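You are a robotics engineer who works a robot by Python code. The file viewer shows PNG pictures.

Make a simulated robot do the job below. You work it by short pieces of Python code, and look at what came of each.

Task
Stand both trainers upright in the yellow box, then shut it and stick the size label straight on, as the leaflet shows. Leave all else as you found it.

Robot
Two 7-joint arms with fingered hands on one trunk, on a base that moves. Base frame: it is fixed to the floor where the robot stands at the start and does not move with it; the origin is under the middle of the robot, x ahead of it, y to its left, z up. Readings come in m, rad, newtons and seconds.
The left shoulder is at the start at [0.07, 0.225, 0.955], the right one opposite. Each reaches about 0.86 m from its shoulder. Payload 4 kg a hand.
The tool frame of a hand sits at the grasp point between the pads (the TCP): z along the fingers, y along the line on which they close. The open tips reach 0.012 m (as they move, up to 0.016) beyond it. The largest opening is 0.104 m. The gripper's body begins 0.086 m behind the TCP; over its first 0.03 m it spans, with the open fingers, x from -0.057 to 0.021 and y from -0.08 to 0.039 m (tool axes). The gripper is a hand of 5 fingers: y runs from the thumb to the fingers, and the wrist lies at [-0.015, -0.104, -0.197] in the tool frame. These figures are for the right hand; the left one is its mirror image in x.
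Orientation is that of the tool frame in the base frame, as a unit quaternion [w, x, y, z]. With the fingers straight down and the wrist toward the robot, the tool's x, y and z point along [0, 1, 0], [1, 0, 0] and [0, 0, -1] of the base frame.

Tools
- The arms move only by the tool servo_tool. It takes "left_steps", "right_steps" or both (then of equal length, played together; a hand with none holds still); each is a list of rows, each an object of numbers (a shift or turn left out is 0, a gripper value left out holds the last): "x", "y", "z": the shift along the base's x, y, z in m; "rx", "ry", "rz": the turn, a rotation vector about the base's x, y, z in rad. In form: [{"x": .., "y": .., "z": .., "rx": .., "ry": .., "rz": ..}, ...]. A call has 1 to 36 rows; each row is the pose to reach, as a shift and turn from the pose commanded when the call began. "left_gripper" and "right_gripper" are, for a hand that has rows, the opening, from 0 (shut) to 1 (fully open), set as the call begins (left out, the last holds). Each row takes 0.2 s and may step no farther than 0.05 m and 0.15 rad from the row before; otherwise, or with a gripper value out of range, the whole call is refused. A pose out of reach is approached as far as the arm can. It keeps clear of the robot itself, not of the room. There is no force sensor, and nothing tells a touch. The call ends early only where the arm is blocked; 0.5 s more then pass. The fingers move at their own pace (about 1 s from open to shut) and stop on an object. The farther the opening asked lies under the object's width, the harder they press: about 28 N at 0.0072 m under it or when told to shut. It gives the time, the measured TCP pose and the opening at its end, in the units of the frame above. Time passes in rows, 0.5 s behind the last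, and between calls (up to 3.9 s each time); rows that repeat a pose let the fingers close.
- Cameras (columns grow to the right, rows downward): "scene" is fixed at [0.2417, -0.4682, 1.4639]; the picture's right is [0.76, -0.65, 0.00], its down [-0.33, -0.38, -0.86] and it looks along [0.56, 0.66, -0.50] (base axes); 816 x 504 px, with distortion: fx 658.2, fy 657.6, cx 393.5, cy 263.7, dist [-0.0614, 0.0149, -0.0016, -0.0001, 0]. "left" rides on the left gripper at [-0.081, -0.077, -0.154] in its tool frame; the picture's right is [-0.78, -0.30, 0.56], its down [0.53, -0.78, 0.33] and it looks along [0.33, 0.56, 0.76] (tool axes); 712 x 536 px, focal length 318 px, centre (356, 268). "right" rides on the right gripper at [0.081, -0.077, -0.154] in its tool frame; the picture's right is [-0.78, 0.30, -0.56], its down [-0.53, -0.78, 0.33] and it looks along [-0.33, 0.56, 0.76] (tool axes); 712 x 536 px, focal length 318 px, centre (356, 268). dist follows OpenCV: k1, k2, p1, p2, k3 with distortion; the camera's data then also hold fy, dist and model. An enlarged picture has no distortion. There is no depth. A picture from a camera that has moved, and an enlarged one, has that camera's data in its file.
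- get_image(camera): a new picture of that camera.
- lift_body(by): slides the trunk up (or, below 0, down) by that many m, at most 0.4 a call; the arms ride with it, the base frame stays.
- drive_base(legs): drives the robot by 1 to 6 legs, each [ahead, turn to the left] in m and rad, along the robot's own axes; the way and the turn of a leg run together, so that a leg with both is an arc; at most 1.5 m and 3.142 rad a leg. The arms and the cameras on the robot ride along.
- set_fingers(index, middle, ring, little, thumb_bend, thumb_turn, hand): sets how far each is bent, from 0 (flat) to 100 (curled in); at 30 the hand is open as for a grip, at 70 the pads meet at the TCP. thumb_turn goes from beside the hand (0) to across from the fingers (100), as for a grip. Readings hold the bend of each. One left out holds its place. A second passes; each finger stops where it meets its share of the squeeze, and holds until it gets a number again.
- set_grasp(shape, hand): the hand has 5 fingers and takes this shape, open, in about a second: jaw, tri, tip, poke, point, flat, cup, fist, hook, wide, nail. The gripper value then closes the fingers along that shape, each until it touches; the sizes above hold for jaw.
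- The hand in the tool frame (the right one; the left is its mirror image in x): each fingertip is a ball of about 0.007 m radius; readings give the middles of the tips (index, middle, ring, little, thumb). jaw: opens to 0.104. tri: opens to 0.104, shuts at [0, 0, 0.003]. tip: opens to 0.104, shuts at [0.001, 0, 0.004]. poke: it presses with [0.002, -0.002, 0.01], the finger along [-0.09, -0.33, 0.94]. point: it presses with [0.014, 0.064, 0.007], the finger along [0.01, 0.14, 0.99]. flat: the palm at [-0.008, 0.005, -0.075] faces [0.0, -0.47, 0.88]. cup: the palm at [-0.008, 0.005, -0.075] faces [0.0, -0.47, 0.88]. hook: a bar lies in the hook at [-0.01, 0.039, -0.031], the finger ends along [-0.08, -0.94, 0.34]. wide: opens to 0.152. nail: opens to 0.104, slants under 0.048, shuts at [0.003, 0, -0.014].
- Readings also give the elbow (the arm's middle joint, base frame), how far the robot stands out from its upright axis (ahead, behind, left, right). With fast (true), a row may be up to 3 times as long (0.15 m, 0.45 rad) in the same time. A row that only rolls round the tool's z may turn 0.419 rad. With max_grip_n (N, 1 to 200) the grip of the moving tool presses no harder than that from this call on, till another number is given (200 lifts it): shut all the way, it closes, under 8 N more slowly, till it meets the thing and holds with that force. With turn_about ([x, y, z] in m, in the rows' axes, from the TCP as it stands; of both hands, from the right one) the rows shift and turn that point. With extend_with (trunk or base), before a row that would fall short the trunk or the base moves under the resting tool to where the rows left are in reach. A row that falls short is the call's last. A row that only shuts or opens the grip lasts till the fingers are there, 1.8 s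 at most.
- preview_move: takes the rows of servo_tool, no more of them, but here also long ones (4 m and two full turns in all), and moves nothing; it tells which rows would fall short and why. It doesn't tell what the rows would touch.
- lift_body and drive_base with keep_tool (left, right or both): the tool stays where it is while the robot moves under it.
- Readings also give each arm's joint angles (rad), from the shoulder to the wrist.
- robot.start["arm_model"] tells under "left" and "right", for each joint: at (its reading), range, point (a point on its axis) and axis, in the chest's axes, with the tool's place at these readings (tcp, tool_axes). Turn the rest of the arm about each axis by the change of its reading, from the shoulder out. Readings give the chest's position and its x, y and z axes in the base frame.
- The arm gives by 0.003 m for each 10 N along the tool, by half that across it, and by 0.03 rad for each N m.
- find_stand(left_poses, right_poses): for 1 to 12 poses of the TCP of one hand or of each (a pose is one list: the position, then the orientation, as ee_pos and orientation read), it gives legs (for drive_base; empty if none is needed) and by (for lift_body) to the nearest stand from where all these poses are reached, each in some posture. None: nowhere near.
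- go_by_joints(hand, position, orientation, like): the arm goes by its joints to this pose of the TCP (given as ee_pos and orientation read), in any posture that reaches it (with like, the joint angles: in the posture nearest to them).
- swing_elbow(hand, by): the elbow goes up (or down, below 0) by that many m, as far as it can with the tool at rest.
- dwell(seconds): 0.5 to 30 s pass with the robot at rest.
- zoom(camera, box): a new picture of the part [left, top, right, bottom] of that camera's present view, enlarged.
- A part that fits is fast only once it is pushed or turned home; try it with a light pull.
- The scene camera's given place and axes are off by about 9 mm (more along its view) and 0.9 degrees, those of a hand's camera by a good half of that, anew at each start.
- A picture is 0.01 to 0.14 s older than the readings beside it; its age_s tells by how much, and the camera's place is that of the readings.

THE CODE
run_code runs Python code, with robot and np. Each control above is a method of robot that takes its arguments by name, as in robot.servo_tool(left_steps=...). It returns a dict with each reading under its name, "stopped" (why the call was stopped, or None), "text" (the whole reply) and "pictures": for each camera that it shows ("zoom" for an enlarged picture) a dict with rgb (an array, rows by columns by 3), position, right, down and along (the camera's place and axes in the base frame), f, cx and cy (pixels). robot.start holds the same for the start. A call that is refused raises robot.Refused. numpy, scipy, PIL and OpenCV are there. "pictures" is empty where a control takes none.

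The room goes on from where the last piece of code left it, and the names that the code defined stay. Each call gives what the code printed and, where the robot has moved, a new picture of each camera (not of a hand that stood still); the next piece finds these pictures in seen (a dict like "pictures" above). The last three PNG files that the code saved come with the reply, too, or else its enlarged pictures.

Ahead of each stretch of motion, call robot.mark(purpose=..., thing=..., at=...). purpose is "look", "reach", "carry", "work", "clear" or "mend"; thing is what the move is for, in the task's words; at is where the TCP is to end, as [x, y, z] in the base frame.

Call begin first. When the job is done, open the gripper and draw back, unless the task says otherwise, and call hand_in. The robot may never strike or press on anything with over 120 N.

Request:
begin()

```text
The code runs in /workdir/runs/start0.
time: 0.0
left_ee_pos: [0.5237, 0.186, 1.0025]
left_orientation: [0.0, 0.707, 0.707, 0.0]
left_gripper_width: 0.104
left_shape: jaw
left_bend: [30.0, 30.0, 30.0, 30.0, 30.0, 97.0]
left_fingertips: [[-0.0056, 0.0581, 0.0027], [0.0113, 0.0593, 0.0041], [0.0283, 0.0599, -0.0008], [0.0423, 0.0568, -0.0196], [-0.0002, -0.0593, 0.0021]]
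left_joint angles: [1.634, 0.648, -0.817, 1.812, 1.176, -2.011, 0.899]
left_elbow: [0.3431, 0.4128, 0.9852]
right_ee_pos: [0.4811, -0.2574, 0.9745]
right_orientation: [0.0, 0.707, 0.707, 0.0]
right_gripper_width: 0.1037
right_shape: jaw
right_bend: [30.0, 30.0, 30.0, 30.0, 30.0, 97.0]
right_fingertips: [[0.0061, 0.0575, 0.0029], [-0.0107, 0.0596, 0.0037], [-0.0277, 0.0579, -0.0008], [-0.0419, 0.0574, -0.0188], [0.0001, -0.0588, 0.0022]]
right_joint angles: [1.477, 0.878, -0.654, 2.002, 1.258, -2.011, 0.841]
right_elbow: [0.2925, -0.4713, 0.9481]
trunk travel left (down, up): [-0.45, 0.49]
robot x, y, heading: [0.0018, -0.0006, 0.0]
stands out: [0.599, 0.27, 0.492, 0.552]
chest position: [-0.0001, 0.0012, 0.9541]
chest axes: [[1.0, 0.0, -0.0002], [0.0, 1.0, 0.0], [0.0002, 0.0, 1.0]]
at 0 s; pictures: scene, right, left
```

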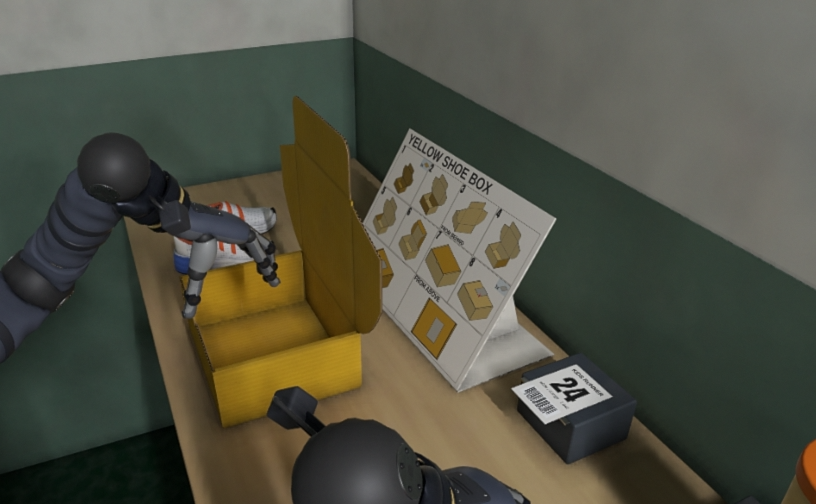

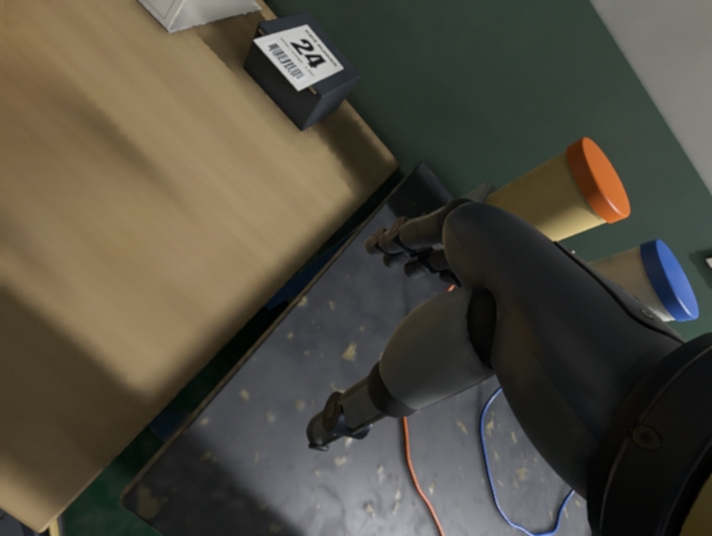

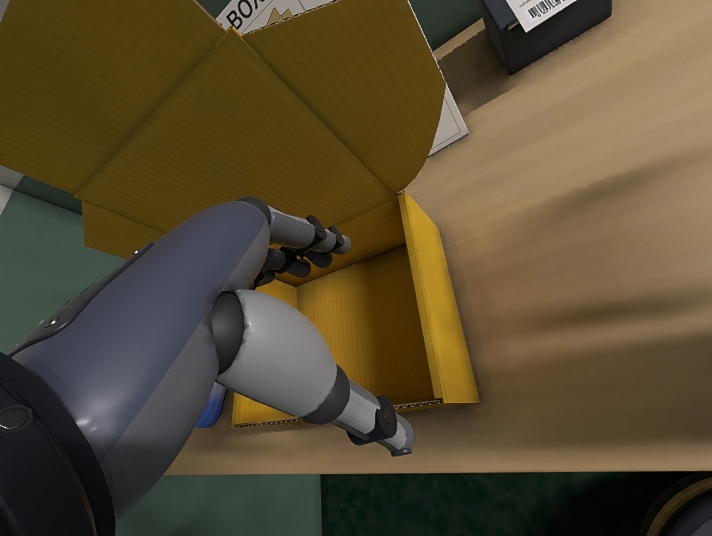

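```python
import numpy as np, json
from PIL import Image
print({k:(v if k not in('pictures','text','arm_model') else '...') for k,v in robot.start.items()})
print(robot.start['arm_model'])
for c,p in robot.start['pictures'].items():
    print(c,{k:v for k,v in p.items() if k!='rgb'})
r=robot.zoom(camera='scene',box=[350,115,570,400])
Image.fromarray(r['pictures']['zoom']['rgb']).save('z1.png')
print({k:v for k,v in r['pictures']['zoom'].items() if k!='rgb'}, r['pictures']['zoom']['rgb'].shape)
r=robot.zoom(camera='scene',box=[150,80,400,440])
Image.fromarray(r['pictures']['zoom']['rgb']).save('z2.png')
r=robot.zoom(camera='scene',box=[490,340,650,470])
Image.fromarray(r['pictures']['zoom']['rgb']).save('z3.png')
```

```text
{'stopped': None, 'text': '...', 'time': 0.0, 'left_ee_pos': [0.5237, 0.186, 1.0025], 'left_orientation': [0.0, 0.707, 0.707, 0.0], 'left_gripper_width': 0.104, 'left_shape': 'jaw', 'left_bend': [30.0, 30.0, 30.0, 30.0, 30.0, 97.0], 'left_fingertips': [[-0.0056, 0.0581, 0.0027], [0.0113, 0.0593, 0.0041], [0.0283, 0.0599, -0.0008], [0.0423, 0.0568, -0.0196], [-0.0002, -0.0593, 0.0021]], 'left_joint angles': [1.634, 0.648, -0.817, 1.812, 1.176, -2.011, 0.899], 'left_elbow': [0.3431, 0.4128, 0.9852], 'right_ee_pos': [0.4811, -0.2574, 0.9745], 'right_orientation': [0.0, 0.707, 0.707, 0.0], 'right_gripper_width': 0.1037, 'right_shape': 'jaw', 'right_bend': [30.0, 30.0, 30.0, 30.0, 30.0, 97.0], 'right_fingertips': [[0.0061, 0.0575, 0.0029], [-0.0107, 0.0596, 0.0037], [-0.0277, 0.0579, -0.0008], [-0.0419, 0.0574, -0.0188], [0.0001, -0.0588, 0.0022]], 'right_joint angles': [1.477, 0.878, -0.654, 2.002, 1.258, -2.011, 0.841], 'right_elbow': [0.2925, -0.4713, 0.9481], 'trunk travel left (down, up)': [-0.45, 0.49], 'robot x, y, heading': [0.0018, -0.0006, 0.0],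 'stands out': [0.599, 0.27, 0.492, 0.552], 'chest position': [-0.0001, 0.0012, 0.9541], 'chest axes': [[1.0, 0.0, -0.0002], [0.0, 1.0, 0.0], [0.0002, 0.0, 1.0]], 'pictures': '...', 'arm_model': '...'}
{'left': {'at': [1.63293, 0.64682, -0.81612, 1.81183, 1.17583, -2.0101, 0.89884], 'range': [[-1.15192, 2.96706], [-0.40143, 2.56563], [-2.56563, 2.56563], [0.03491, 2.51327], [-2.86234, 2.86234], [-2.00713, 2.00713], [-3.00197, 3.00197]], 'point': [[0.0698, 0.155, 0.0001], [0.0698, 0.225, 0.0001], [0.1487, 0.2847, 0.005], [0.3406, 0.4123, 0.0307], [0.3772, 0.3509, 0.1024], [0.4181, 0.2016, 0.2455], [0.4512, 0.2016, 0.2015]], 'axis': [[0.0, -1.0, 0.0], [-0.0623, 0.0, 0.9981], [-0.7964, -0.6027, -0.0497], [0.4575, -0.5467, -0.7013], [-0.194, 0.7083, -0.6787], [-0.625, -0.6225, -0.4711], [-0.6019, 0.0, 0.7986]], 'slides': [False, False, False, False, False, False, False], 'tcp': [0.5225, 0.1866, 0.0482], 'tool_axes': [[0.0, 1.0, 0.0], [1.0, 0.0, 0.0001], [0.0001, 0.0, -1.0]]}, 'right': {'at': [1.47602, 0.87755, -0.65467, 2.00224, 1.25751, -2.0101, 0.84195], 'range': [[-1.15192, 2.96706], [-0.40143, 2.56563], [-2.56563, 2.56563], [0.03491, 2.51327], [-2.86234, 2.86234], [-2.00713, 2.00713], [-3.00197, 3.00197]], 'point': [[0.0698, -0.155, 0.0001], [0.0698, -0.225, 0.0001], [0.1328, -0.3011, -0.0059], [0.2906, -0.471, -0.0049], [0.3291, -0.4148, 0.0699], [0.3766, -0.2724, 0.218], [0.4097, -0.2724, 0.174]], 'axis': [[0.0, -1.0, 0.0], [-0.0944, 0.0, -0.9955], [0.6362, -0.7692, -0.0603], [-0.5499, -0.5069, 0.6638], [0.2255, 0.6752, 0.7024], [0.5956, -0.666, 0.4491], [0.6019, -0.0001, -0.7985]], 'slides': [False, False, False, False, False, False, False], 'tcp': [0.4811, -0.2575, 0.0207], 'tool_axes': [[0.0001, 1.0, -0.0001], [1.0, -0.0001, 0.0001], [0.0001, -0.0001, -1.0]]}}
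scene {'position': array([ 0.2417, -0.4682,  1.4639]), 'right': array([ 0.7601, -0.6498,  0.    ]), 'down': array([-0.3268, -0.3823, -0.8643]), 'along': array([ 0.5616,  0.657 , -0.503 ]), 'f': 658.2, 'cx': 393.5, 'cy': 263.7, 'fy': 657.6, 'dist': array([-0.0614,  0.0149, -0.0016, -0.0001,  0.    ]), 'model': 'radial', 'age_s': 0.027}
right {'position': array([ 0.4036, -0.1758,  1.1298]), 'right': array([ 0.2968, -0.7753,  0.5575]), 'down': array([-0.7764, -0.5358, -0.3318]), 'along': array([ 0.5559, -0.3344, -0.761 ]), 'f': 317.6, 'cx': 356.0, 'cy': 268.0, 'age_s': 0.048}
left {'position': array([0.4449, 0.1058, 1.1577]), 'right': array([-0.2957, -0.7765, -0.5565]), 'down': array([-0.7767,  0.5345, -0.3331]), 'along': array([ 0.5561,  0.3337, -0.7611]), 'f': 317.6, 'cx': 356.0, 'cy': 268.0, 'age_s': 0.025}
{'position': array([ 0.2417, -0.4682,  1.4639]), 'right': array([ 0.7601, -0.6498,  0.    ]), 'down': array([-0.3268, -0.3823, -0.8643]), 'along': array([ 0.5616,  0.657 , -0.503 ]), 'f': 1153.9, 'cx': 290.3, 'cy': 262.3, 'age_s': 0.027} (504, 816, 3)
at 0 s; pictures: z1.png, z2.png, z3.png
```

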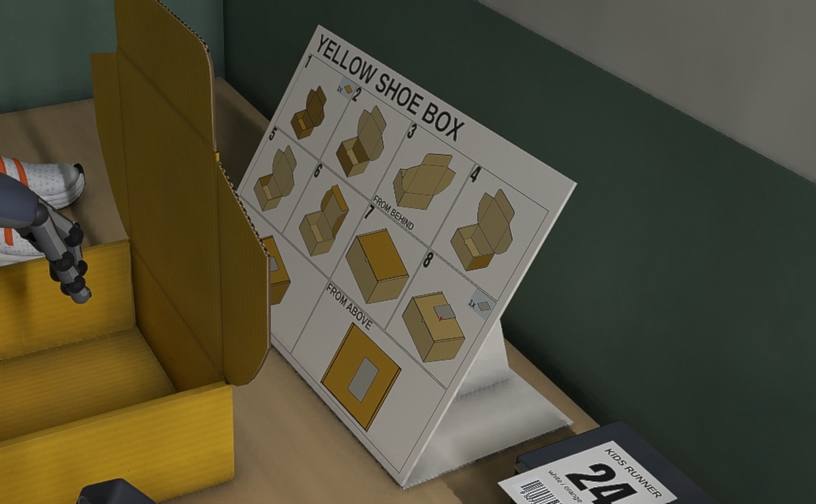

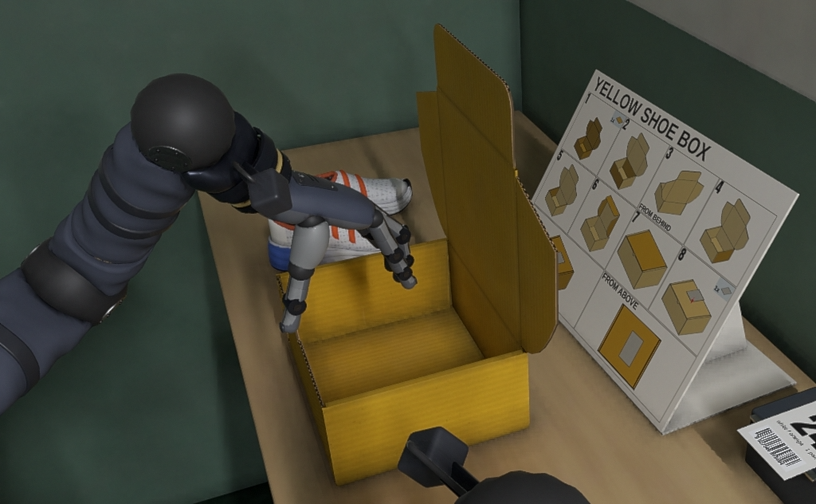

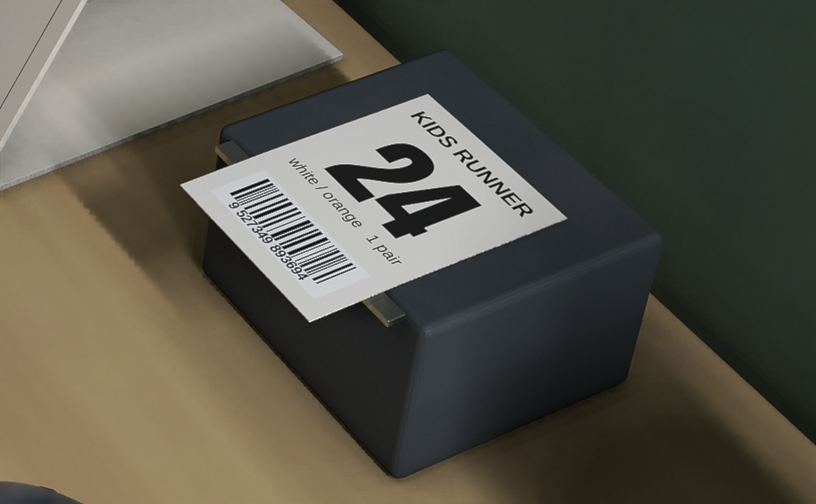

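```python
def zs(cam,box,name):
    r=robot.zoom(camera=cam,box=box)
    p=r['pictures']['zoom']
    Image.fromarray(p['rgb']).save(name)
    return p
zA=zs('scene',[375,140,485,240],'z1.png')
zB=zs('scene',[440,190,550,290],'z2.png')
zC=zs('scene',[365,195,475,295],'z3.png')
```

```text
at 0 s; pictures: z1.png, z2.png, z3.png
```

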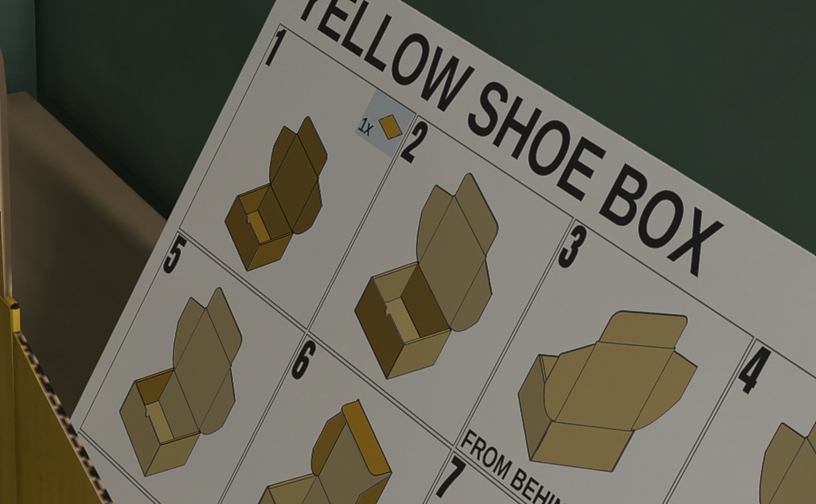

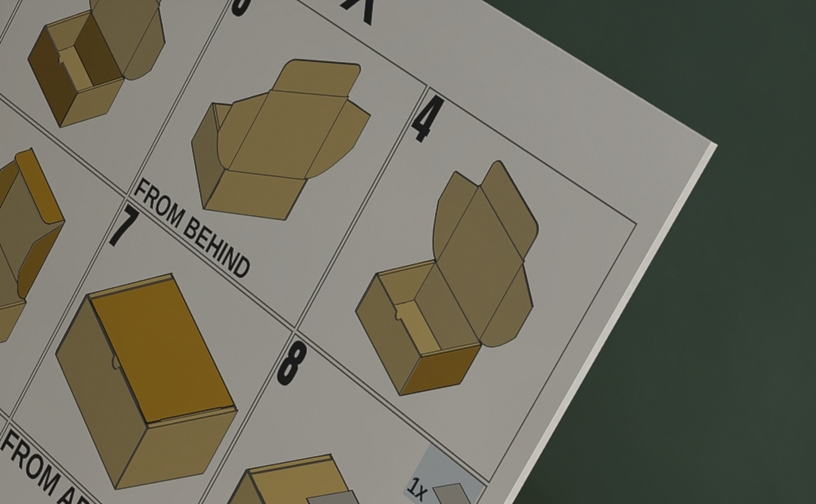

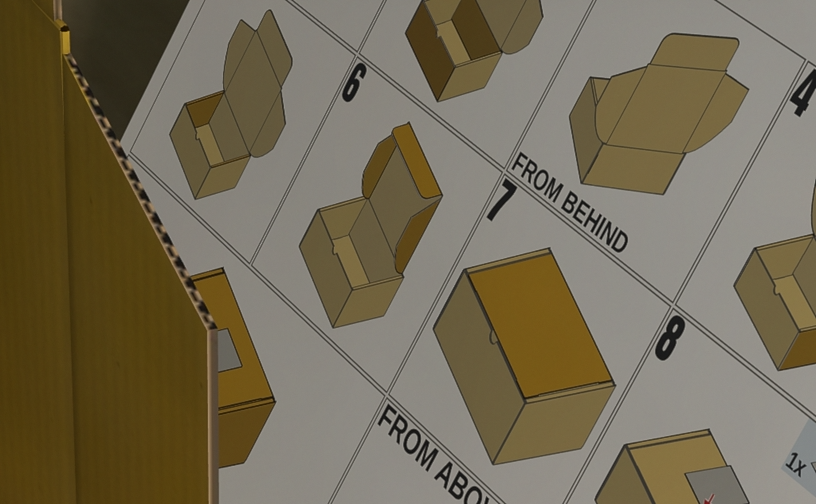

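```python
zD=zs('scene',[420,235,530,330],'z1.png')
zE=zs('scene',[390,275,490,375],'z2.png')
zF=zs('scene',[360,230,440,310],'z3.png')
```

```text
at 0 s; pictures: z1.png, z2.png, z3.png
```

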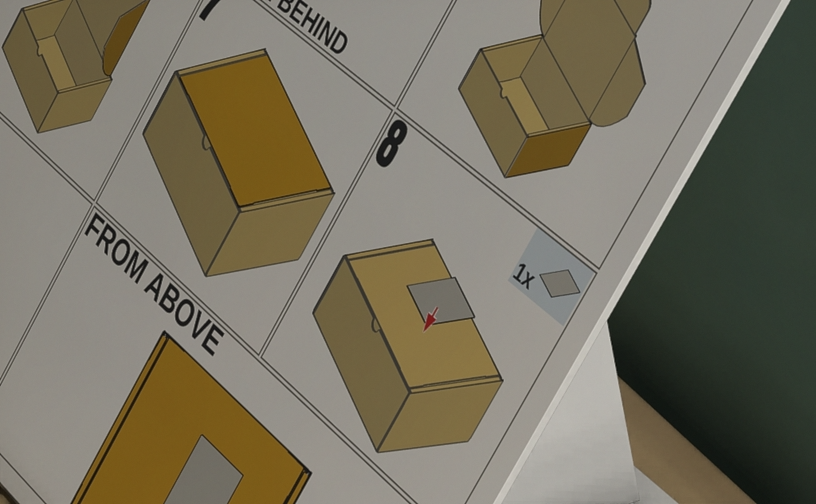

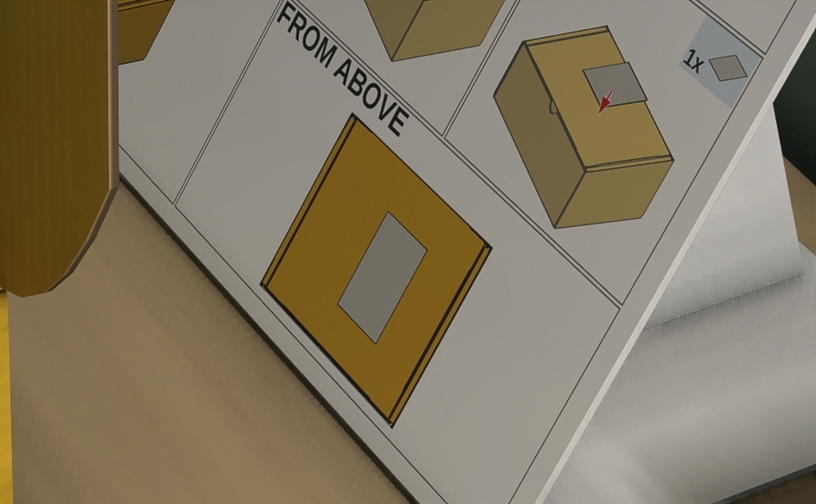

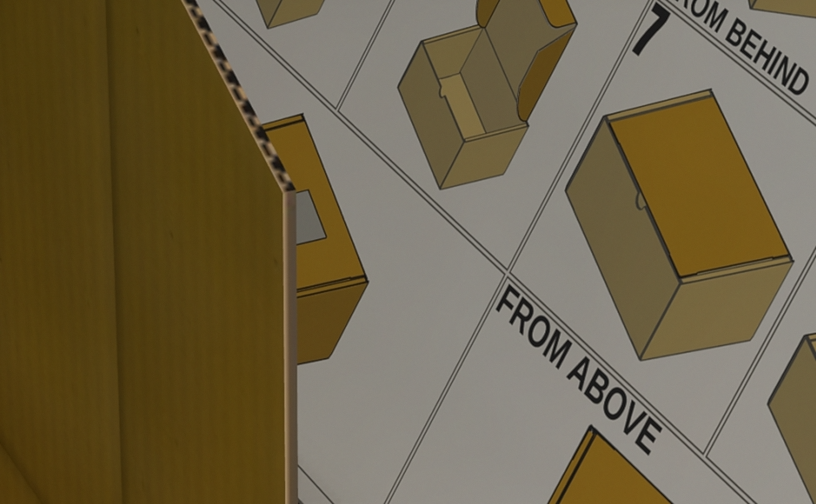

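```python
import cv2
def ray(p,u,v):
    f=p['f']; fy=p.get('fy',f)
    if 'dist' in p and p['dist'] is not None:
        K=np.array([[f,0,p['cx']],[0,fy,p['cy']],[0,0,1.]])
        x,y=cv2.undistortPoints(np.array([[[u,v]]],float),K,np.array(p['dist'],float))[0,0]
    else:
        x,y=(u-p['cx'])/f,(v-p['cy'])/fy
    d=x*np.array(p['right'])+y*np.array(p['down'])+np.array(p['along'])
    return np.array(p['position'],float),d/np.linalg.norm(d)
def proj(p,X):
    X=np.atleast_2d(np.array(X,float))-np.array(p['position'])
    x=X@np.array(p['right']);y=X@np.array(p['down']);z=X@np.array(p['along'])
    x=x/z;y=y/z
    if 'dist' in p and p['dist'] is not None:
        k1,k2,p1,p2,k3=p['dist'];r2=x*x+y*y
        s=1+k1*r2+k2*r2*r2+k3*r2**3
        x,y=x*s+2*p1*x*y+p2*(r2+2*x*x),y*s+p1*(r2+2*y*y)+2*p2*x*y
    return np.stack([p['f']*x+p['cx'],p.get('fy',p['f'])*y+p['cy']],1)
def onz(p,u,v,z):
    o,d=ray(p,u,v);return o+d*(z-o[2])/d[2]
def onplane(p,u,v,ax,val):
    o,d=ray(p,u,v);return o+d*(val-o[ax])/d[ax]
def tri(*obs):
    A=np.zeros((3,3));b=np.zeros(3);R=[]
    for p,u,v in obs:
        o,d=ray(p,u,v);M=np.eye(3)-np.outer(d,d);A+=M;b+=M@o;R.append((o,M))
    X=np.linalg.solve(A,b)
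    return X,[round(float(np.linalg.norm(M@(X-o))),4) for o,M in R]
np.set_printoptions(precision=4,suppress=True,linewidth=160)
S0=robot.start['pictures']['scene'];L0=robot.start['pictures']['left'];R0=robot.start['pictures']['right']
sB=zs('scene',[165,235,395,435],'z1.png')
lB=zs('left',[200,170,520,450],'z2.png')
sL=zs('scene',[230,85,400,345],'z3.png')
```

```text
at 0 s; pictures: z1.png, z2.png, z3.png
```

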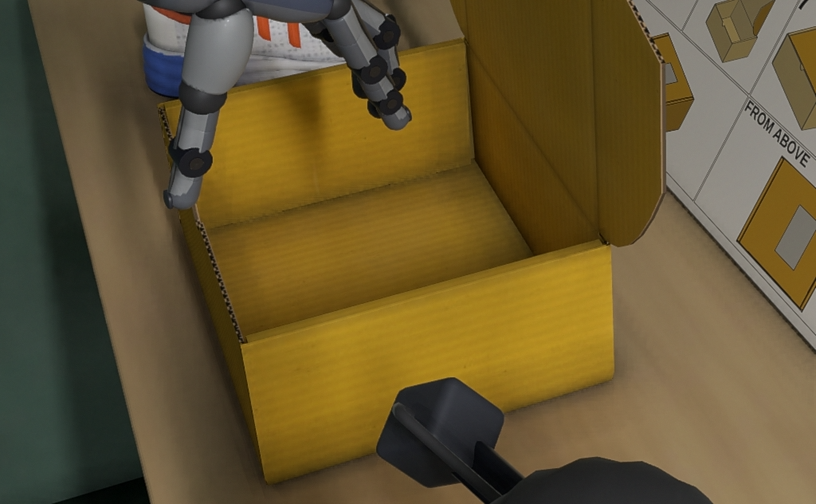

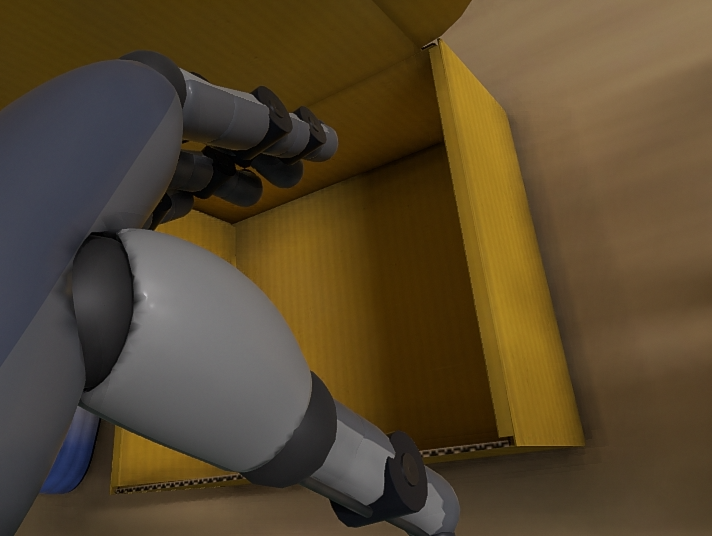

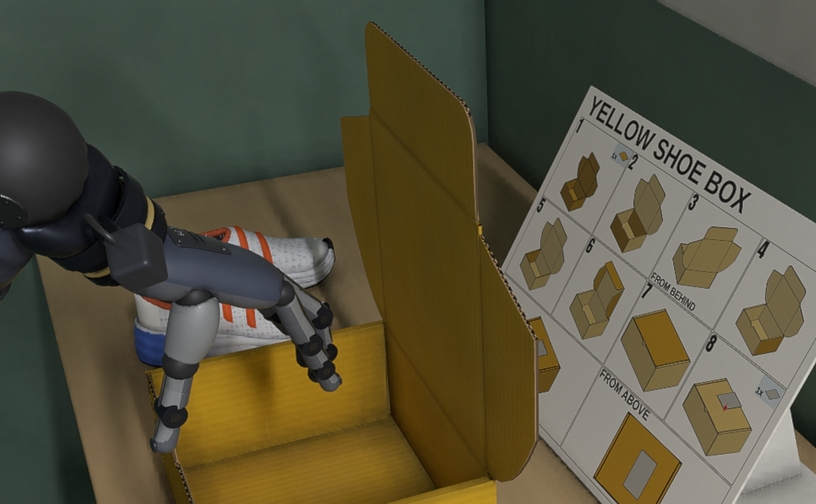

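```python
pts={
'FR top outer':((sB,243,343),(lB,515,446)),
'FR bottom':((sB,267,484),(lB,585,445)),
'BR top outer':((sB,611,246),(lB,441,39)),
'BR bottom':((sB,613,377),(lB,507,113)),
'FL top':((sB,159,105),(lB,111,493)),
'BL inner bottom':((sB,473,162),(lB,236,224)),
'lid top right':((sL,481,228),(L0,233,29)),
'lid top left':((sL,371,115),(L0,75,195)),
'dust L tip':((sL,341,117),(L0,85,247)),
}
for k,o in pts.items():
    print(k,*tri(*o))
# label
for k,o in {'lab FL':((S0,512,389),(R0,254,40)),'lab FR':((S0,545,424),(R0,299,91)),'lab BR':((S0,612,397),(R0,343,68)),'lab BL':((S0,576,365),(R0,306,25)),'blockFRbot':((S0,568,463),(R0,302,130))}.items():
    print(k,*tri(*o))
z=zs('right',[230,0,380,135],'z1.png'); rLab=z
z=zs('scene',[160,190,290,290],'z2.png'); sSh=z
z=zs('left',[0,0,480,270],'z3.png'); lLid=z
```

```text
FR top outer [0.4841 0.1806 0.9231] [0.0074, 0.0074]
FR bottom [0.4842 0.1799 0.826 ] [0.0065, 0.0065]
BR top outer [0.6897 0.1352 0.9039] [0.009, 0.009]
BR bottom [0.6839 0.1319 0.8138] [0.009, 0.009]
FL top [0.5109 0.3025 1.0005] [0.0049, 0.0049]
BL inner bottom [0.7408 0.365  0.8211] [0.0122, 0.0122]
lid top right [0.7058 0.1556 1.1001] [0.0039, 0.0039]
lid top left [0.7868 0.415  1.0926] [0.0012, 0.0012]
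dust L tip [0.8372 0.548  1.0399] [0.0041, 0.0041]
lab FL [ 0.8151 -0.051   0.8534] [0.0077, 0.0077]
lab FR [ 0.7841 -0.1299  0.8635] [0.0083, 0.0083]
lab BR [ 0.8972 -0.1553  0.8616] [0.0069, 0.0069]
lab BL [ 0.9246 -0.0783  0.8551] [0.0071, 0.0071]
blockFRbot [ 0.8079 -0.1579  0.7985] [0.0085, 0.0085]
at 0 s; pictures: z1.png, z2.png, z3.png
```

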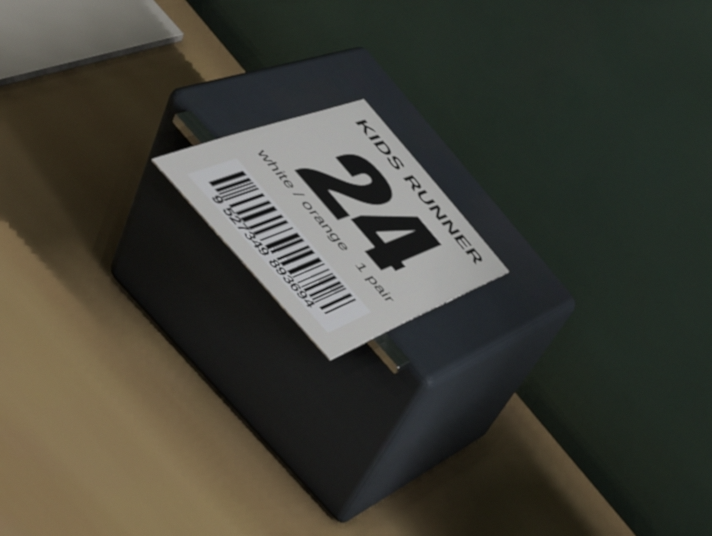

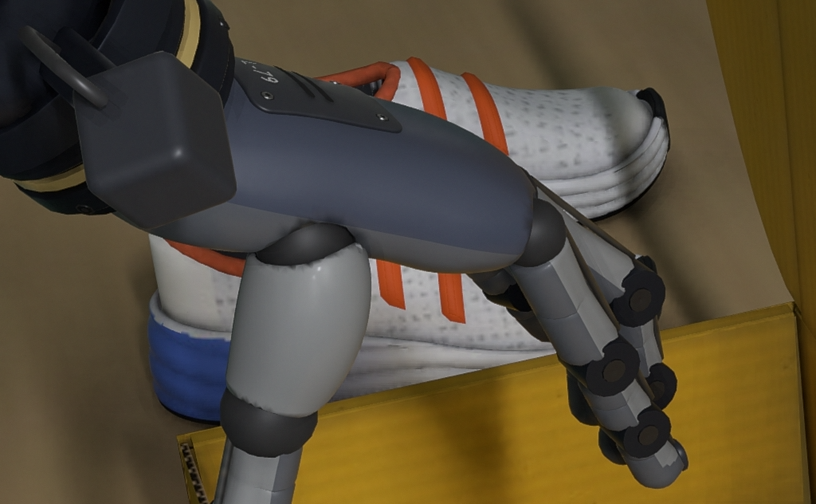

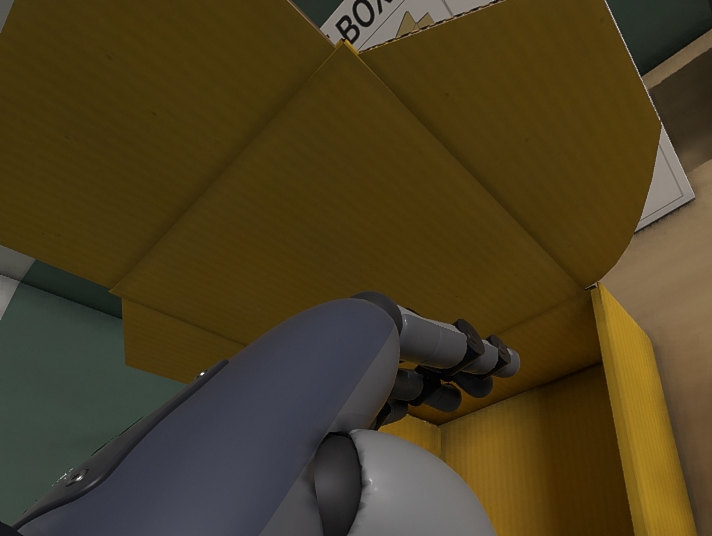

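```python
from scipy.spatial.transform import Rotation as Rot
from PIL import ImageDraw
def Rq(q): return Rot.from_quat([q[1],q[2],q[3],q[0]]).as_matrix()
def qR(R):
    q=Rot.from_matrix(R).as_quat(); return [float(q[3]),float(q[0]),float(q[1]),float(q[2])]
def tips(st,h):
    return np.array(st[h+'_ee_pos'])+np.array(st[h+'_fingertips'])@Rq(st[h+'_orientation']).T
def overlay(p,name,pts=(),lines=(),balls=(),scale=1):
    im=Image.fromarray(p['rgb']).convert('RGB')
    if scale!=1: im=im.resize((im.width*scale,im.height*scale),Image.LANCZOS)
    d=ImageDraw.Draw(im)
    for X in pts:
        u,v=(proj(p,X)[0]+0.5)*scale-0.5; d.line([u-4,v,u+4,v],fill=(255,0,0)); d.line([u,v-4,u,v+4],fill=(255,0,0))
    for X,r in balls:
        u,v=(proj(p,X)[0]+0.5)*scale-0.5; z=(np.array(X)-p['position'])@p['along']; rr=r*p['f']/z*scale
        d.ellipse([u-rr,v-rr,u+rr,v+rr],outline=(0,255,0))
    for L in lines:
        L=np.array(L); 
        for a,b in zip(L[:-1],L[1:]):
            P=a+np.linspace(0,1,12)[:,None]*(b-a)
            P=P[((P-p['position'])@p['along'])>0.02]
            if len(P)<2: continue
            uv=(proj(p,P)+0.5)*scale-0.5
            d.line([tuple(x) for x in uv],fill=(0,255,255))
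    im.save(name)
st0=robot.start
TL=tips(st0,'left');TR=tips(st0,'right')
sF=zs('scene',[170,245,300,330],'tmp.png')
overlay(sF,'z1.png',balls=[(t,0.007) for t in TL])
lF=zs('left',[260,200,450,470],'tmp.png')
overlay(lF,'z2.png',balls=[(t,0.007) for t in TL])
rF=zs('right',[280,200,470,470],'tmp.png')
overlay(rF,'z3.png',balls=[(t,0.007) for t in TR])
print(proj(sF,TL),proj(lF,TL),proj(rF,TR))
```

```text
[[603.5862 301.0951]
 [569.1879 273.0528]
 [530.271  222.9046]
 [477.5051 131.6781]
 [ 89.5273 491.8906]] [[327.9711  95.5005]
 [293.9173 120.4029]
 [250.5712 139.6303]
 [186.3723 150.2913]
 [436.7747 455.7339]] [[348.0274 101.0915]
 [383.5544 123.2976]
 [424.9085 147.9202]
 [489.2077 154.2575]
 [241.9781 460.8235]]
at 0 s; pictures: z2.png, tmp.png, z3.png
```

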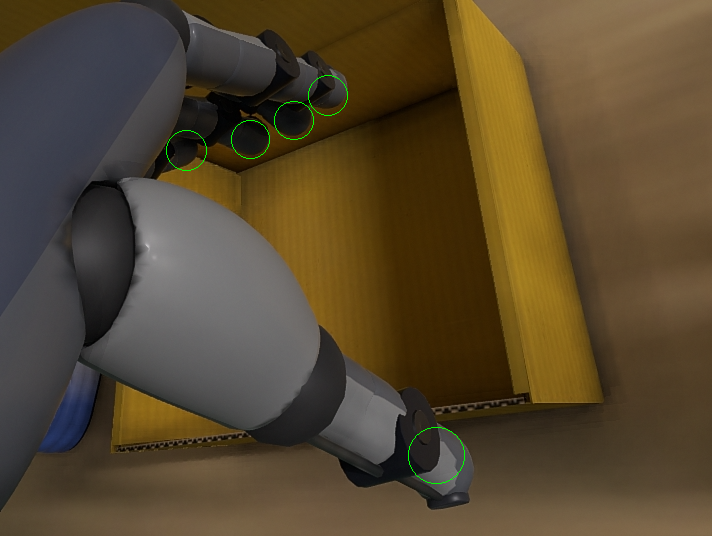

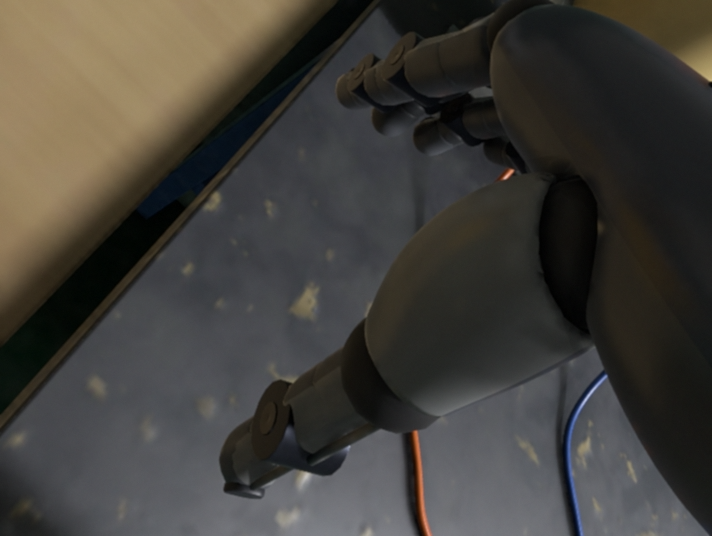

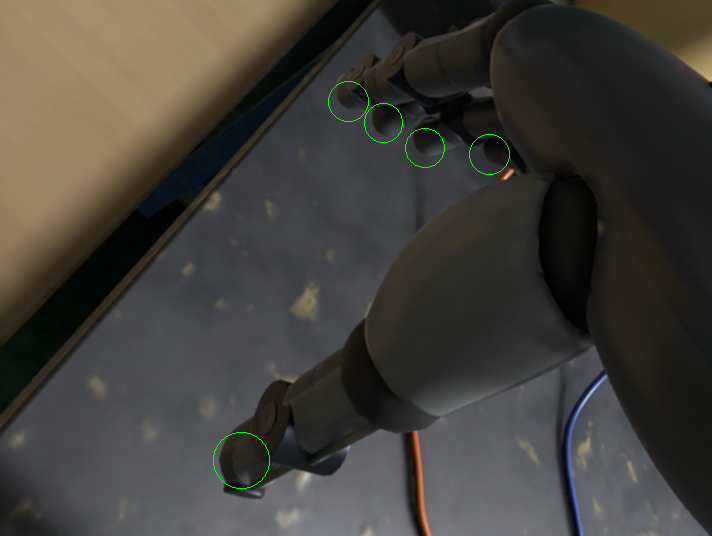

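View /workdir/runs/start0/z1.png

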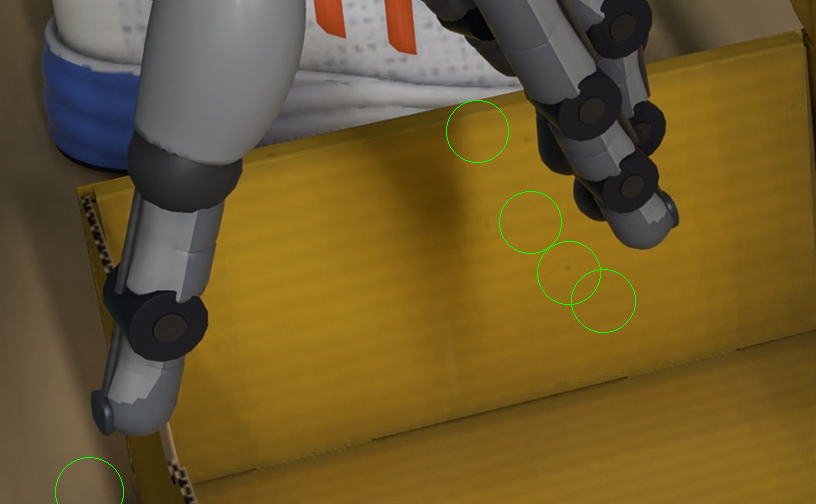

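```python
def crop6(cam,u,v,w=240,h=240,mag=6):
    W,H=(816,504) if cam=='scene' else (712,536)
    bw,bh=W/mag,H/mag
    l=min(max(u-bw/2,0),W-bw);t=min(max(v-bh/2,0),H-bh)
    p=robot.zoom(camera=cam,box=[float(l),float(t),float(l+bw),float(t+bh)])['pictures']['zoom']
    return p
def montage(items,name,base,w=260,h=240,cols=4,mag=6):
    # items: (cam,u,v) ; returns list of picture dicts with cx,cy shifted so montage pixel coords work directly
    rows=(len(items)+cols-1)//cols
    M=np.zeros((rows*h,cols*w,3),np.uint8);out=[]
    for i,(cam,u,v) in enumerate(items):
        p=crop6(cam,u,v,mag=mag)
        o,d=ray(base[cam],u,v); c=proj(p,o+d)[0]
        H,W=p['rgb'].shape[:2]
        l=int(min(max(c[0]-w/2,0),W-w));t=int(min(max(c[1]-h/2,0),H-h))
        r,cc=divmod(i,cols)
        M[r*h:(r+1)*h,cc*w:(cc+1)*w]=p['rgb'][t:t+h,l:l+w]
        M[r*h,:]=255;M[:,cc*w]=255
        q={k:v for k,v in p.items() if k!='rgb'};q['cx']=p['cx']-l+cc*w;q['cy']=p['cy']-t+r*h;q['cam']=cam
        out.append(q)
    Mb=np.clip((M/255.)**0.7*255,0,255).astype(np.uint8)
    Image.fromarray(Mb).save(name)
    return out
B0={'scene':S0,'left':L0,'right':R0}
m1=montage([('scene',213,372),('scene',223,427),('scene',360,333),('scene',361,386),
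            ('left',443,403),('left',479,402),('left',403,192),('left',437,228),
            ('scene',180,277),('scene',304,300),('scene',352,201),('scene',295,145),
            ('left',232,427),('left',297,286),('left',233,29),('left',75,195)],'z1.png',B0)
m2=montage([('scene',512,389),('scene',545,424),('scene',568,463),('scene',459,391),
            ('right',254,40),('right',299,91),('right',302,130),('right',170,31),
            ('left',525,31),('left',510,73),('left',468,133),('left',85,247),
            ('scene',612,397),('right',343,68),('scene',576,365),('right',306,25)],'z2.png',B0)
```

```text
at 0 s; pictures: z1.png, z2.png
```

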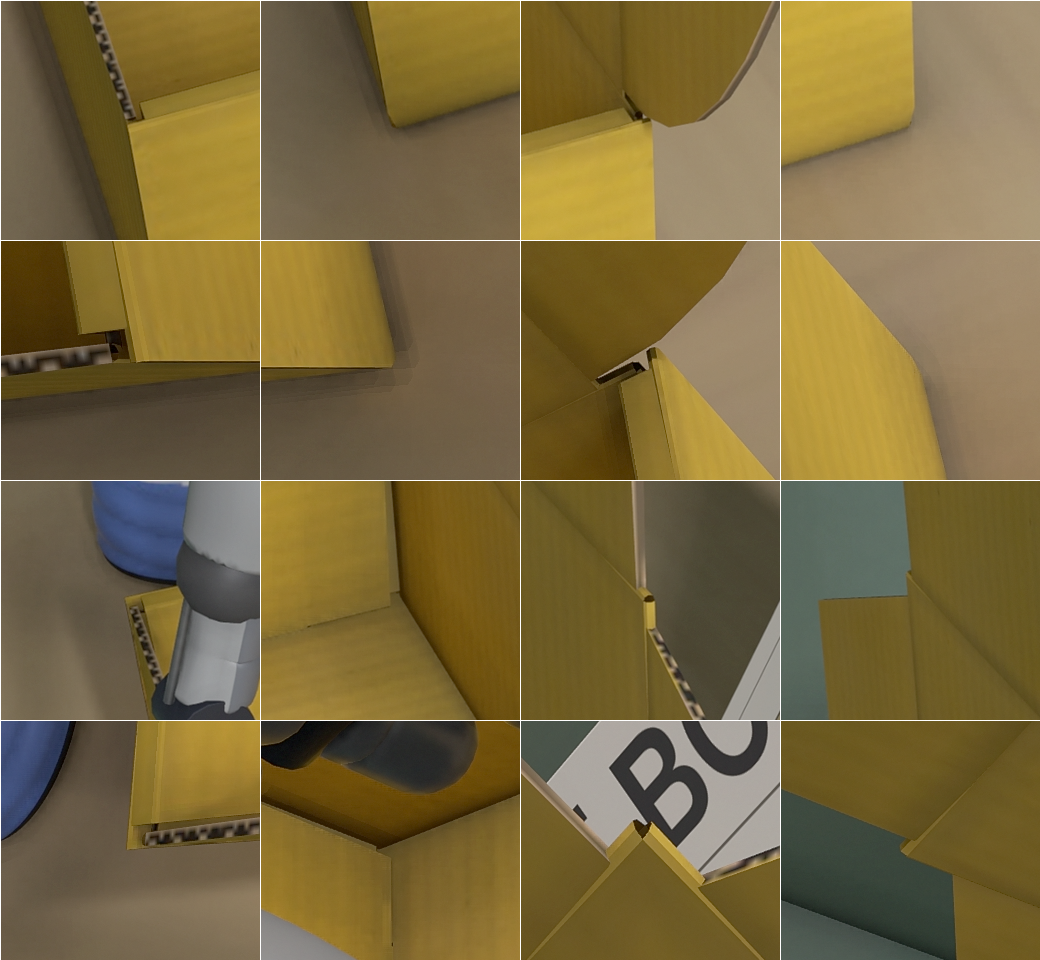

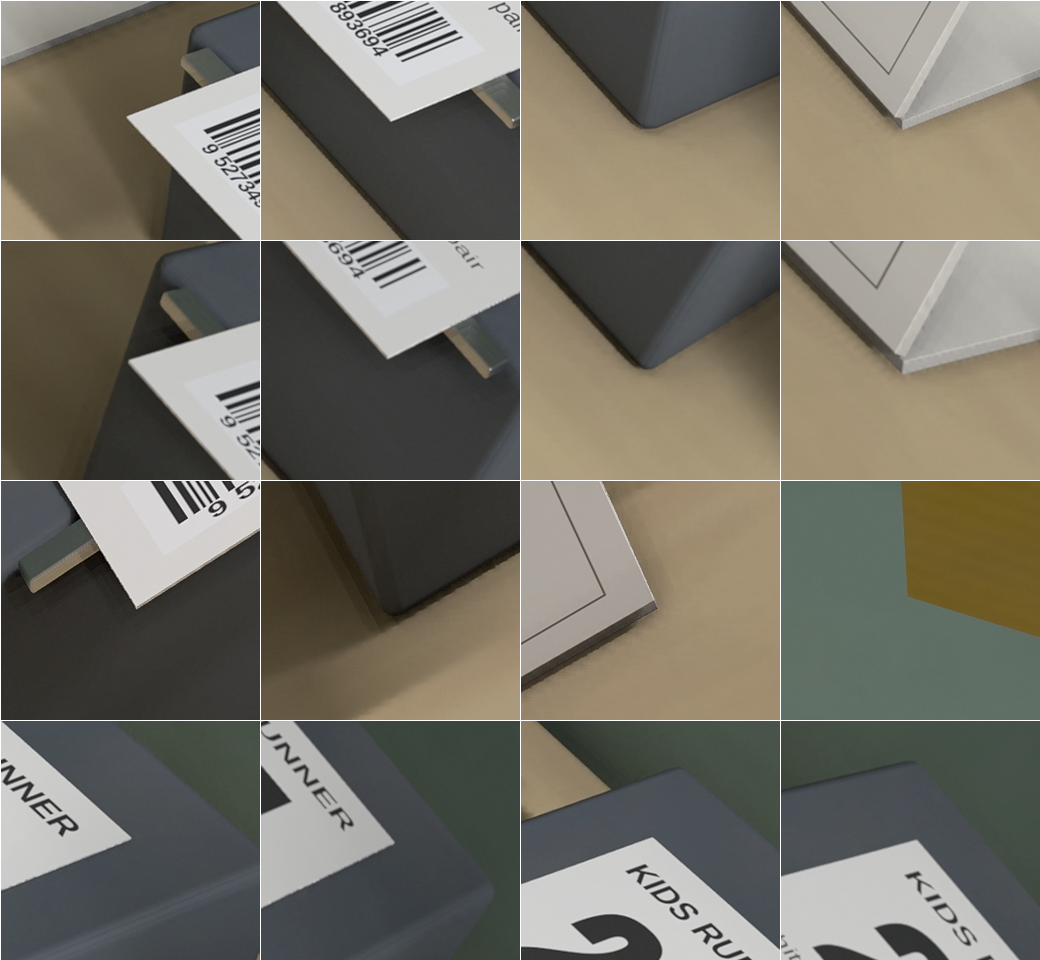

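```python
from scipy.optimize import least_squares
CORR={'scene':np.zeros(6),'left':np.zeros(6),'right':np.zeros(6)}
def fix(p,cam=None,c=None):
    cam=cam or p['cam']
    c=CORR[cam] if c is None else c
    A=np.stack([p['right'],p['down'],p['along']],1)
    U,_,Vt=np.linalg.svd(A);A=U@Vt
    A2=A@Rot.from_rotvec(c[3:]).as_matrix()
    q=dict(p);q['position']=np.array(p['position'])+A@c[:3];q['right'],q['down'],q['along']=A2.T;q['cam']=cam
    return q
for p,c in [(S0,'scene'),(L0,'left'),(R0,'right'),(sF,'scene'),(lF,'left'),(rF,'right'),(sB,'scene'),(lB,'left'),(sL,'scene'),(sSh,'scene'),(lLid,'left'),(rLab,'right')]: p['cam']=c
OBS={
'FRt':[(m1[0],130,124),(m1[4],135,362)],
'FRb':[(m1[1],394,127),(m1[5],393,366)],
'BRt':[(m1[2],651,121),(m1[6],655,349)],
'BRb':[(m1[3],912,125),(m1[7],915,360)],
'FLt':[(m1[8],125,597),(m1[12],128,849)],
'BLib':[(m1[9],398,592),(m1[13],392,849)],
'lidR':[(m1[10],650,597),(m1[14],642,826)],
'lidL':[(m1[11],909,572),(m1[15],902,850)],
'dustL':[(m1[11],819,600),(m2[11],908,596)],
'labFL':[(m2[0],127,116),(m2[4],128,361),(m2[8],136,607)],
'labFR':[(m2[1],390,120),(m2[5],388,358)],
'blkFR':[(m2[2],648,127),(m2[6],648,368)],
'foot':[(m2[3],903,128),(m2[7],904,373),(m2[10],657,608)],
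'frame':[(m2[3],890,73),(m2[7],877,288),(m2[10],605,594)],
'labBR':[(m2[12],131,838),(m2[13],394,843)],
'labBL':[(m2[14],653,838),(m2[15],917,840)],
}
KNOWN=[(sF,138,402,TL[4],0.0012),(sF,641,218,TL[0],0.0012),(sF,603,191,TL[1],0.0015),(sF,567,143,TL[2],0.002),
 (lF,441,461,TL[4],0.0015),(lF,329,89,TL[0],0.0012),(lF,294,120,TL[1],0.0012),(lF,250,140,TL[2],0.0012),(lF,186,150,TL[3],0.0015),
 (rF,246,461,TR[4],0.0015),(rF,354,92,TR[0],0.0012),(rF,390,118,TR[1],0.0012),(rF,432,137,TR[2],0.0012),(rF,500,151,TR[3],0.0015)]
def cons0(P):
    r=[]
    zt=[P[k][2] for k in('FRb','BRb','blkFR','foot')];r+=list((zt-np.mean(zt))/0.001)
    zt=[P[k][2] for k in('FRt','BRt','FLt')];r+=list((zt-np.mean(zt))/0.001)
    zt=[P[k][2] for k in('labFL','labFR','labBR','labBL')];r+=list((zt-np.mean(zt))/0.0007)
    r+=[(P['lidR'][2]-P['lidL'][2])/0.001]
    a=P['BRt']-P['FRt'];b=P['FLt']-P['FRt'];r+=[a@b/np.linalg.norm(a)/0.002]
    return r
def bundle(OBS,KNOWN,cons,verbose=True):
    keys=list(OBS);cams=['scene','left','right']
    X0=np.array([tri(*[(fix(p),u,v) for p,u,v in OBS[k]])[0] for k in keys])
    def res(x):
        C={c:x[6*i:6*i+6] for i,c in enumerate(cams)};P=dict(zip(keys,x[18:].reshape(-1,3)));r=[]
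        for k in keys:
            for p,u,v in OBS[k]:
                q=fix(p,c=C[p['cam']]);z=(P[k]-q['position'])@q['along']
                r+=list((proj(q,P[k])[0]-[u,v])*z/q['f']/p.get('sig',0.0006))
        for p,u,v,X,s in KNOWN:
            q=fix(p,c=C[p['cam']]);z=(X-q['position'])@q['along']
            r+=list((proj(q,X)[0]-[u,v])*z/q['f']/s)
        r+=list(C['scene']/[0.006,0.006,0.01,0.012,0.012,0.012])
        for c in('left','right'): r+=list(C[c]/[0.003,0.003,0.005,0.007,0.007,0.007])
        r+=cons(P)
        return np.array(r)
    s=least_squares(res,np.concatenate([CORR[c] for c in cams]+[X0.ravel()]),loss='soft_l1',f_scale=1.5,x_scale=0.001)
    for i,c in enumerate(cams): CORR[c]=s.x[6*i:6*i+6]
    P=dict(zip(keys,s.x[18:].reshape(-1,3)))
    cov=np.linalg.inv(s.jac.T@s.jac);sd=np.sqrt(np.diag(cov))
    if verbose:
        print('cost',s.cost,len(s.fun),len(s.x));print(CORR)
        for i,k in enumerate(keys): print(k,P[k],sd[18+3*i:21+3*i],tri(*[(fix(p),u,v) for p,u,v in OBS[k]])[1])
    return P
P=bundle(OBS,KNOWN,cons0)
for a,b in[('FRt','BRt'),('FRt','FLt'),('lidR','lidL'),('labFL','labFR'),('labFL','labBL'),('labFR','labBR')]:
    d=P[b]-P[a];print(a,b,np.linalg.norm(d),np.degrees(np.arctan2(d[1],d[0])))
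```

```text
cost 20.65639099027297 129 66
{'scene': array([-0.0028, -0.0002, -0.0147, -0.0194, -0.0029, -0.0049]), 'left': array([ 0.0013, -0.    ,  0.0066, -0.0056, -0.008 ,  0.0122]), 'right': array([-0.0009,  0.0018,  0.0034, -0.0009, -0.0038,  0.0078])}
FRt [0.4839 0.1979 0.8864] [0.001  0.0016 0.0023] [0.0003, 0.0003]
FRb [0.4841 0.1979 0.7821] [0.0012 0.0017 0.0029] [0.0003, 0.0003]
BRt [0.691  0.14   0.8862] [0.0021 0.0014 0.0022] [0.0001, 0.0001]
BRb [0.6915 0.1405 0.7825] [0.0024 0.0017 0.003 ] [0.0017, 0.0017]
FLt [0.5544 0.4558 0.8861] [0.0018 0.0039 0.0025] [0.0003, 0.0003]
BLib [0.7505 0.3848 0.7917] [0.0037 0.0045 0.0045] [0.001, 0.001]
lidR [0.6929 0.1519 1.0954] [0.0021 0.0015 0.0013] [0.0, 0.0]
lidL [0.7555 0.3856 1.0957] [0.0028 0.0034 0.0015] [0.0001, 0.0001]
dustL [0.7786 0.4745 1.0556] [0.0034 0.0048 0.0021] [0.0, 0.0]
labFL [ 0.7965 -0.0619  0.8563] [0.0031 0.0012 0.0025] [0.0003, 0.0004, 0.0002]
labFR [ 0.778  -0.1352  0.8561] [0.0032 0.0012 0.0027] [0.0002, 0.0002]
blkFR [ 0.8075 -0.1628  0.7826] [0.0036 0.0014 0.0031] [0.0001, 0.0001]
foot [0.7956 0.0356 0.782 ] [0.0031 0.0014 0.003 ] [0.0001, 0.0002, 0.0001]
frame [0.7983 0.044  0.7935] [0.0031 0.0015 0.003 ] [0.0001, 0.0001, 0.0]
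labBR [ 0.8889 -0.1624  0.8562] [0.0041 0.0015 0.0027] [0.0001, 0.0001]
labBL [ 0.9074 -0.089   0.8562] [0.0042 0.0014 0.0027] [0.0002, 0.0002]
FRt BRt 0.21505258239256758 -15.631687887368807
FRt FLt 0.2673136144386536 74.69325941320159
lidR lidL 0.2419183589462826 74.9850209522026
labFL labFR 0.07562664061101922 -104.13552997856247
labFL labBL 0.11421461367790949 -13.753379114839966
labFR labBR 0.11422218056758368 -13.801155071591282
at 0 s; pictures: none, as the robot has not moved
```

```python
ZT=0.782
yaw=np.radians(-15.3)
U=np.array([np.cos(yaw),np.sin(yaw),0]);W=np.array([-np.sin(yaw),np.cos(yaw),0]);Z=np.array([0,0,1.])
TF=np.stack([U,W,Z],1)   # table axes
def T(X): return np.array(X)@TF
def Bs(t): return TF@np.array(t,float)
Sf=fix(S0)
for n,(u,v) in {'front edge a':(124,222),'front edge b':(194,500),'left edge a':(190,186),'left edge b':(280,171),'BL corner':(354,160),'back edge':(524,312),'back edge2':(720,492),'leaf foot back':(553,357)}.items():
    print(n,T(onz(Sf,u,v,ZT)))
print('wall/floor',T(onz(Sf,10,471,0)),T(onz(Sf,170,426,0)))
for k in P: print(k,T(P[k]))
s=fix(sSh)
print('shoe1 heel bottom',T(onz(s,185,416,ZT)),'shoe2 toe',T(onz(s,655,95,ZT+0.03)),T(onz(s,600,220,ZT)),'shoe2 tongue',T(onz(s,390,65,ZT+0.075)))
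Rf=fix(R0)
print('table right edge',T(onz(Rf,400,166,ZT)),T(onz(Rf,45,530,ZT)))
# rectify the leaflet
zLeaf=fix(zs('scene',[340,120,570,400],'tmp.png'),'scene')
for n,(u,v) in {'TL':(408,128),'TR':(556,219),'BR':(459,390)}.items(): print(n,ray(Sf,u,v)[1])
q=zE; src=np.float32([[352,113],[492,246],[392,428],[261,286]])
Hm=cv2.getPerspectiveTransform(src,np.float32([[50,50],[50+534,50],[50+534,50+430],[50,50+430]]))
Image.fromarray(cv2.warpPerspective(q['rgb'],Hm,(640,540))).save('z1.png')
print(cv2.perspectiveTransform(np.float32([[[388,211],[427,250],[376,345],[337,304]]]),Hm)[0]/2-25)
import os; os.remove('tmp.png')
```

```text
front edge a [0.3494 1.049  0.782 ]
front edge b [0.3518 0.2079 0.782 ]
left edge a [0.522  1.1837 0.782 ]
left edge b [0.7552 1.1792 0.782 ]
BL corner [0.9602 1.1674 0.782 ]
back edge [0.9717 0.3784 0.782 ]
back edge2 [ 0.9732 -0.0693  0.782 ]
leaf foot back [0.9421 0.2517 0.782 ]
wall/floor [-0.1143  1.211   0.    ] [0.3407 1.2074 0.    ]
FRt [0.4145 0.3186 0.8864]
FRb [0.4147 0.3186 0.7821]
BRt [0.6295 0.3174 0.8862]
BRb [0.63   0.318  0.7825]
FLt [0.4145 0.5859 0.8861]
BLib [0.6224 0.5692 0.7917]
lidR [0.6282 0.3293 1.0954]
lidL [0.627  0.5713 1.0957]
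dustL [0.6258 0.6631 1.0556]
labFL [0.7846 0.1505 0.8563]
labFR [0.7861 0.0749 0.8561]
blkFR [0.8218 0.056  0.7826]
foot [0.758  0.2443 0.782 ]
frame [0.7584 0.253  0.7935]
labBR [0.9003 0.0779 0.8562]
labBL [0.8988 0.1536 0.8562]
shoe1 heel bottom [0.431  0.7736 0.782 ] shoe2 toe [0.6642 0.9114 0.812 ] [0.6226 0.8627 0.782 ] shoe2 tongue [0.5485 0.8965 0.857 ]
table right edge [ 0.9627 -0.0866  0.782 ] [ 0.3577 -0.0868  0.782 ]
TL [ 0.6255  0.7043 -0.3358]
TR [ 0.7409  0.502  -0.4462]
BR [ 0.552   0.4984 -0.6685]
[[116.2189  50.6424]
 [191.588   51.2185]
 [192.2483 164.6783]
 [114.6951 164.6994]]
at 0 s; pictures: z1.png
```

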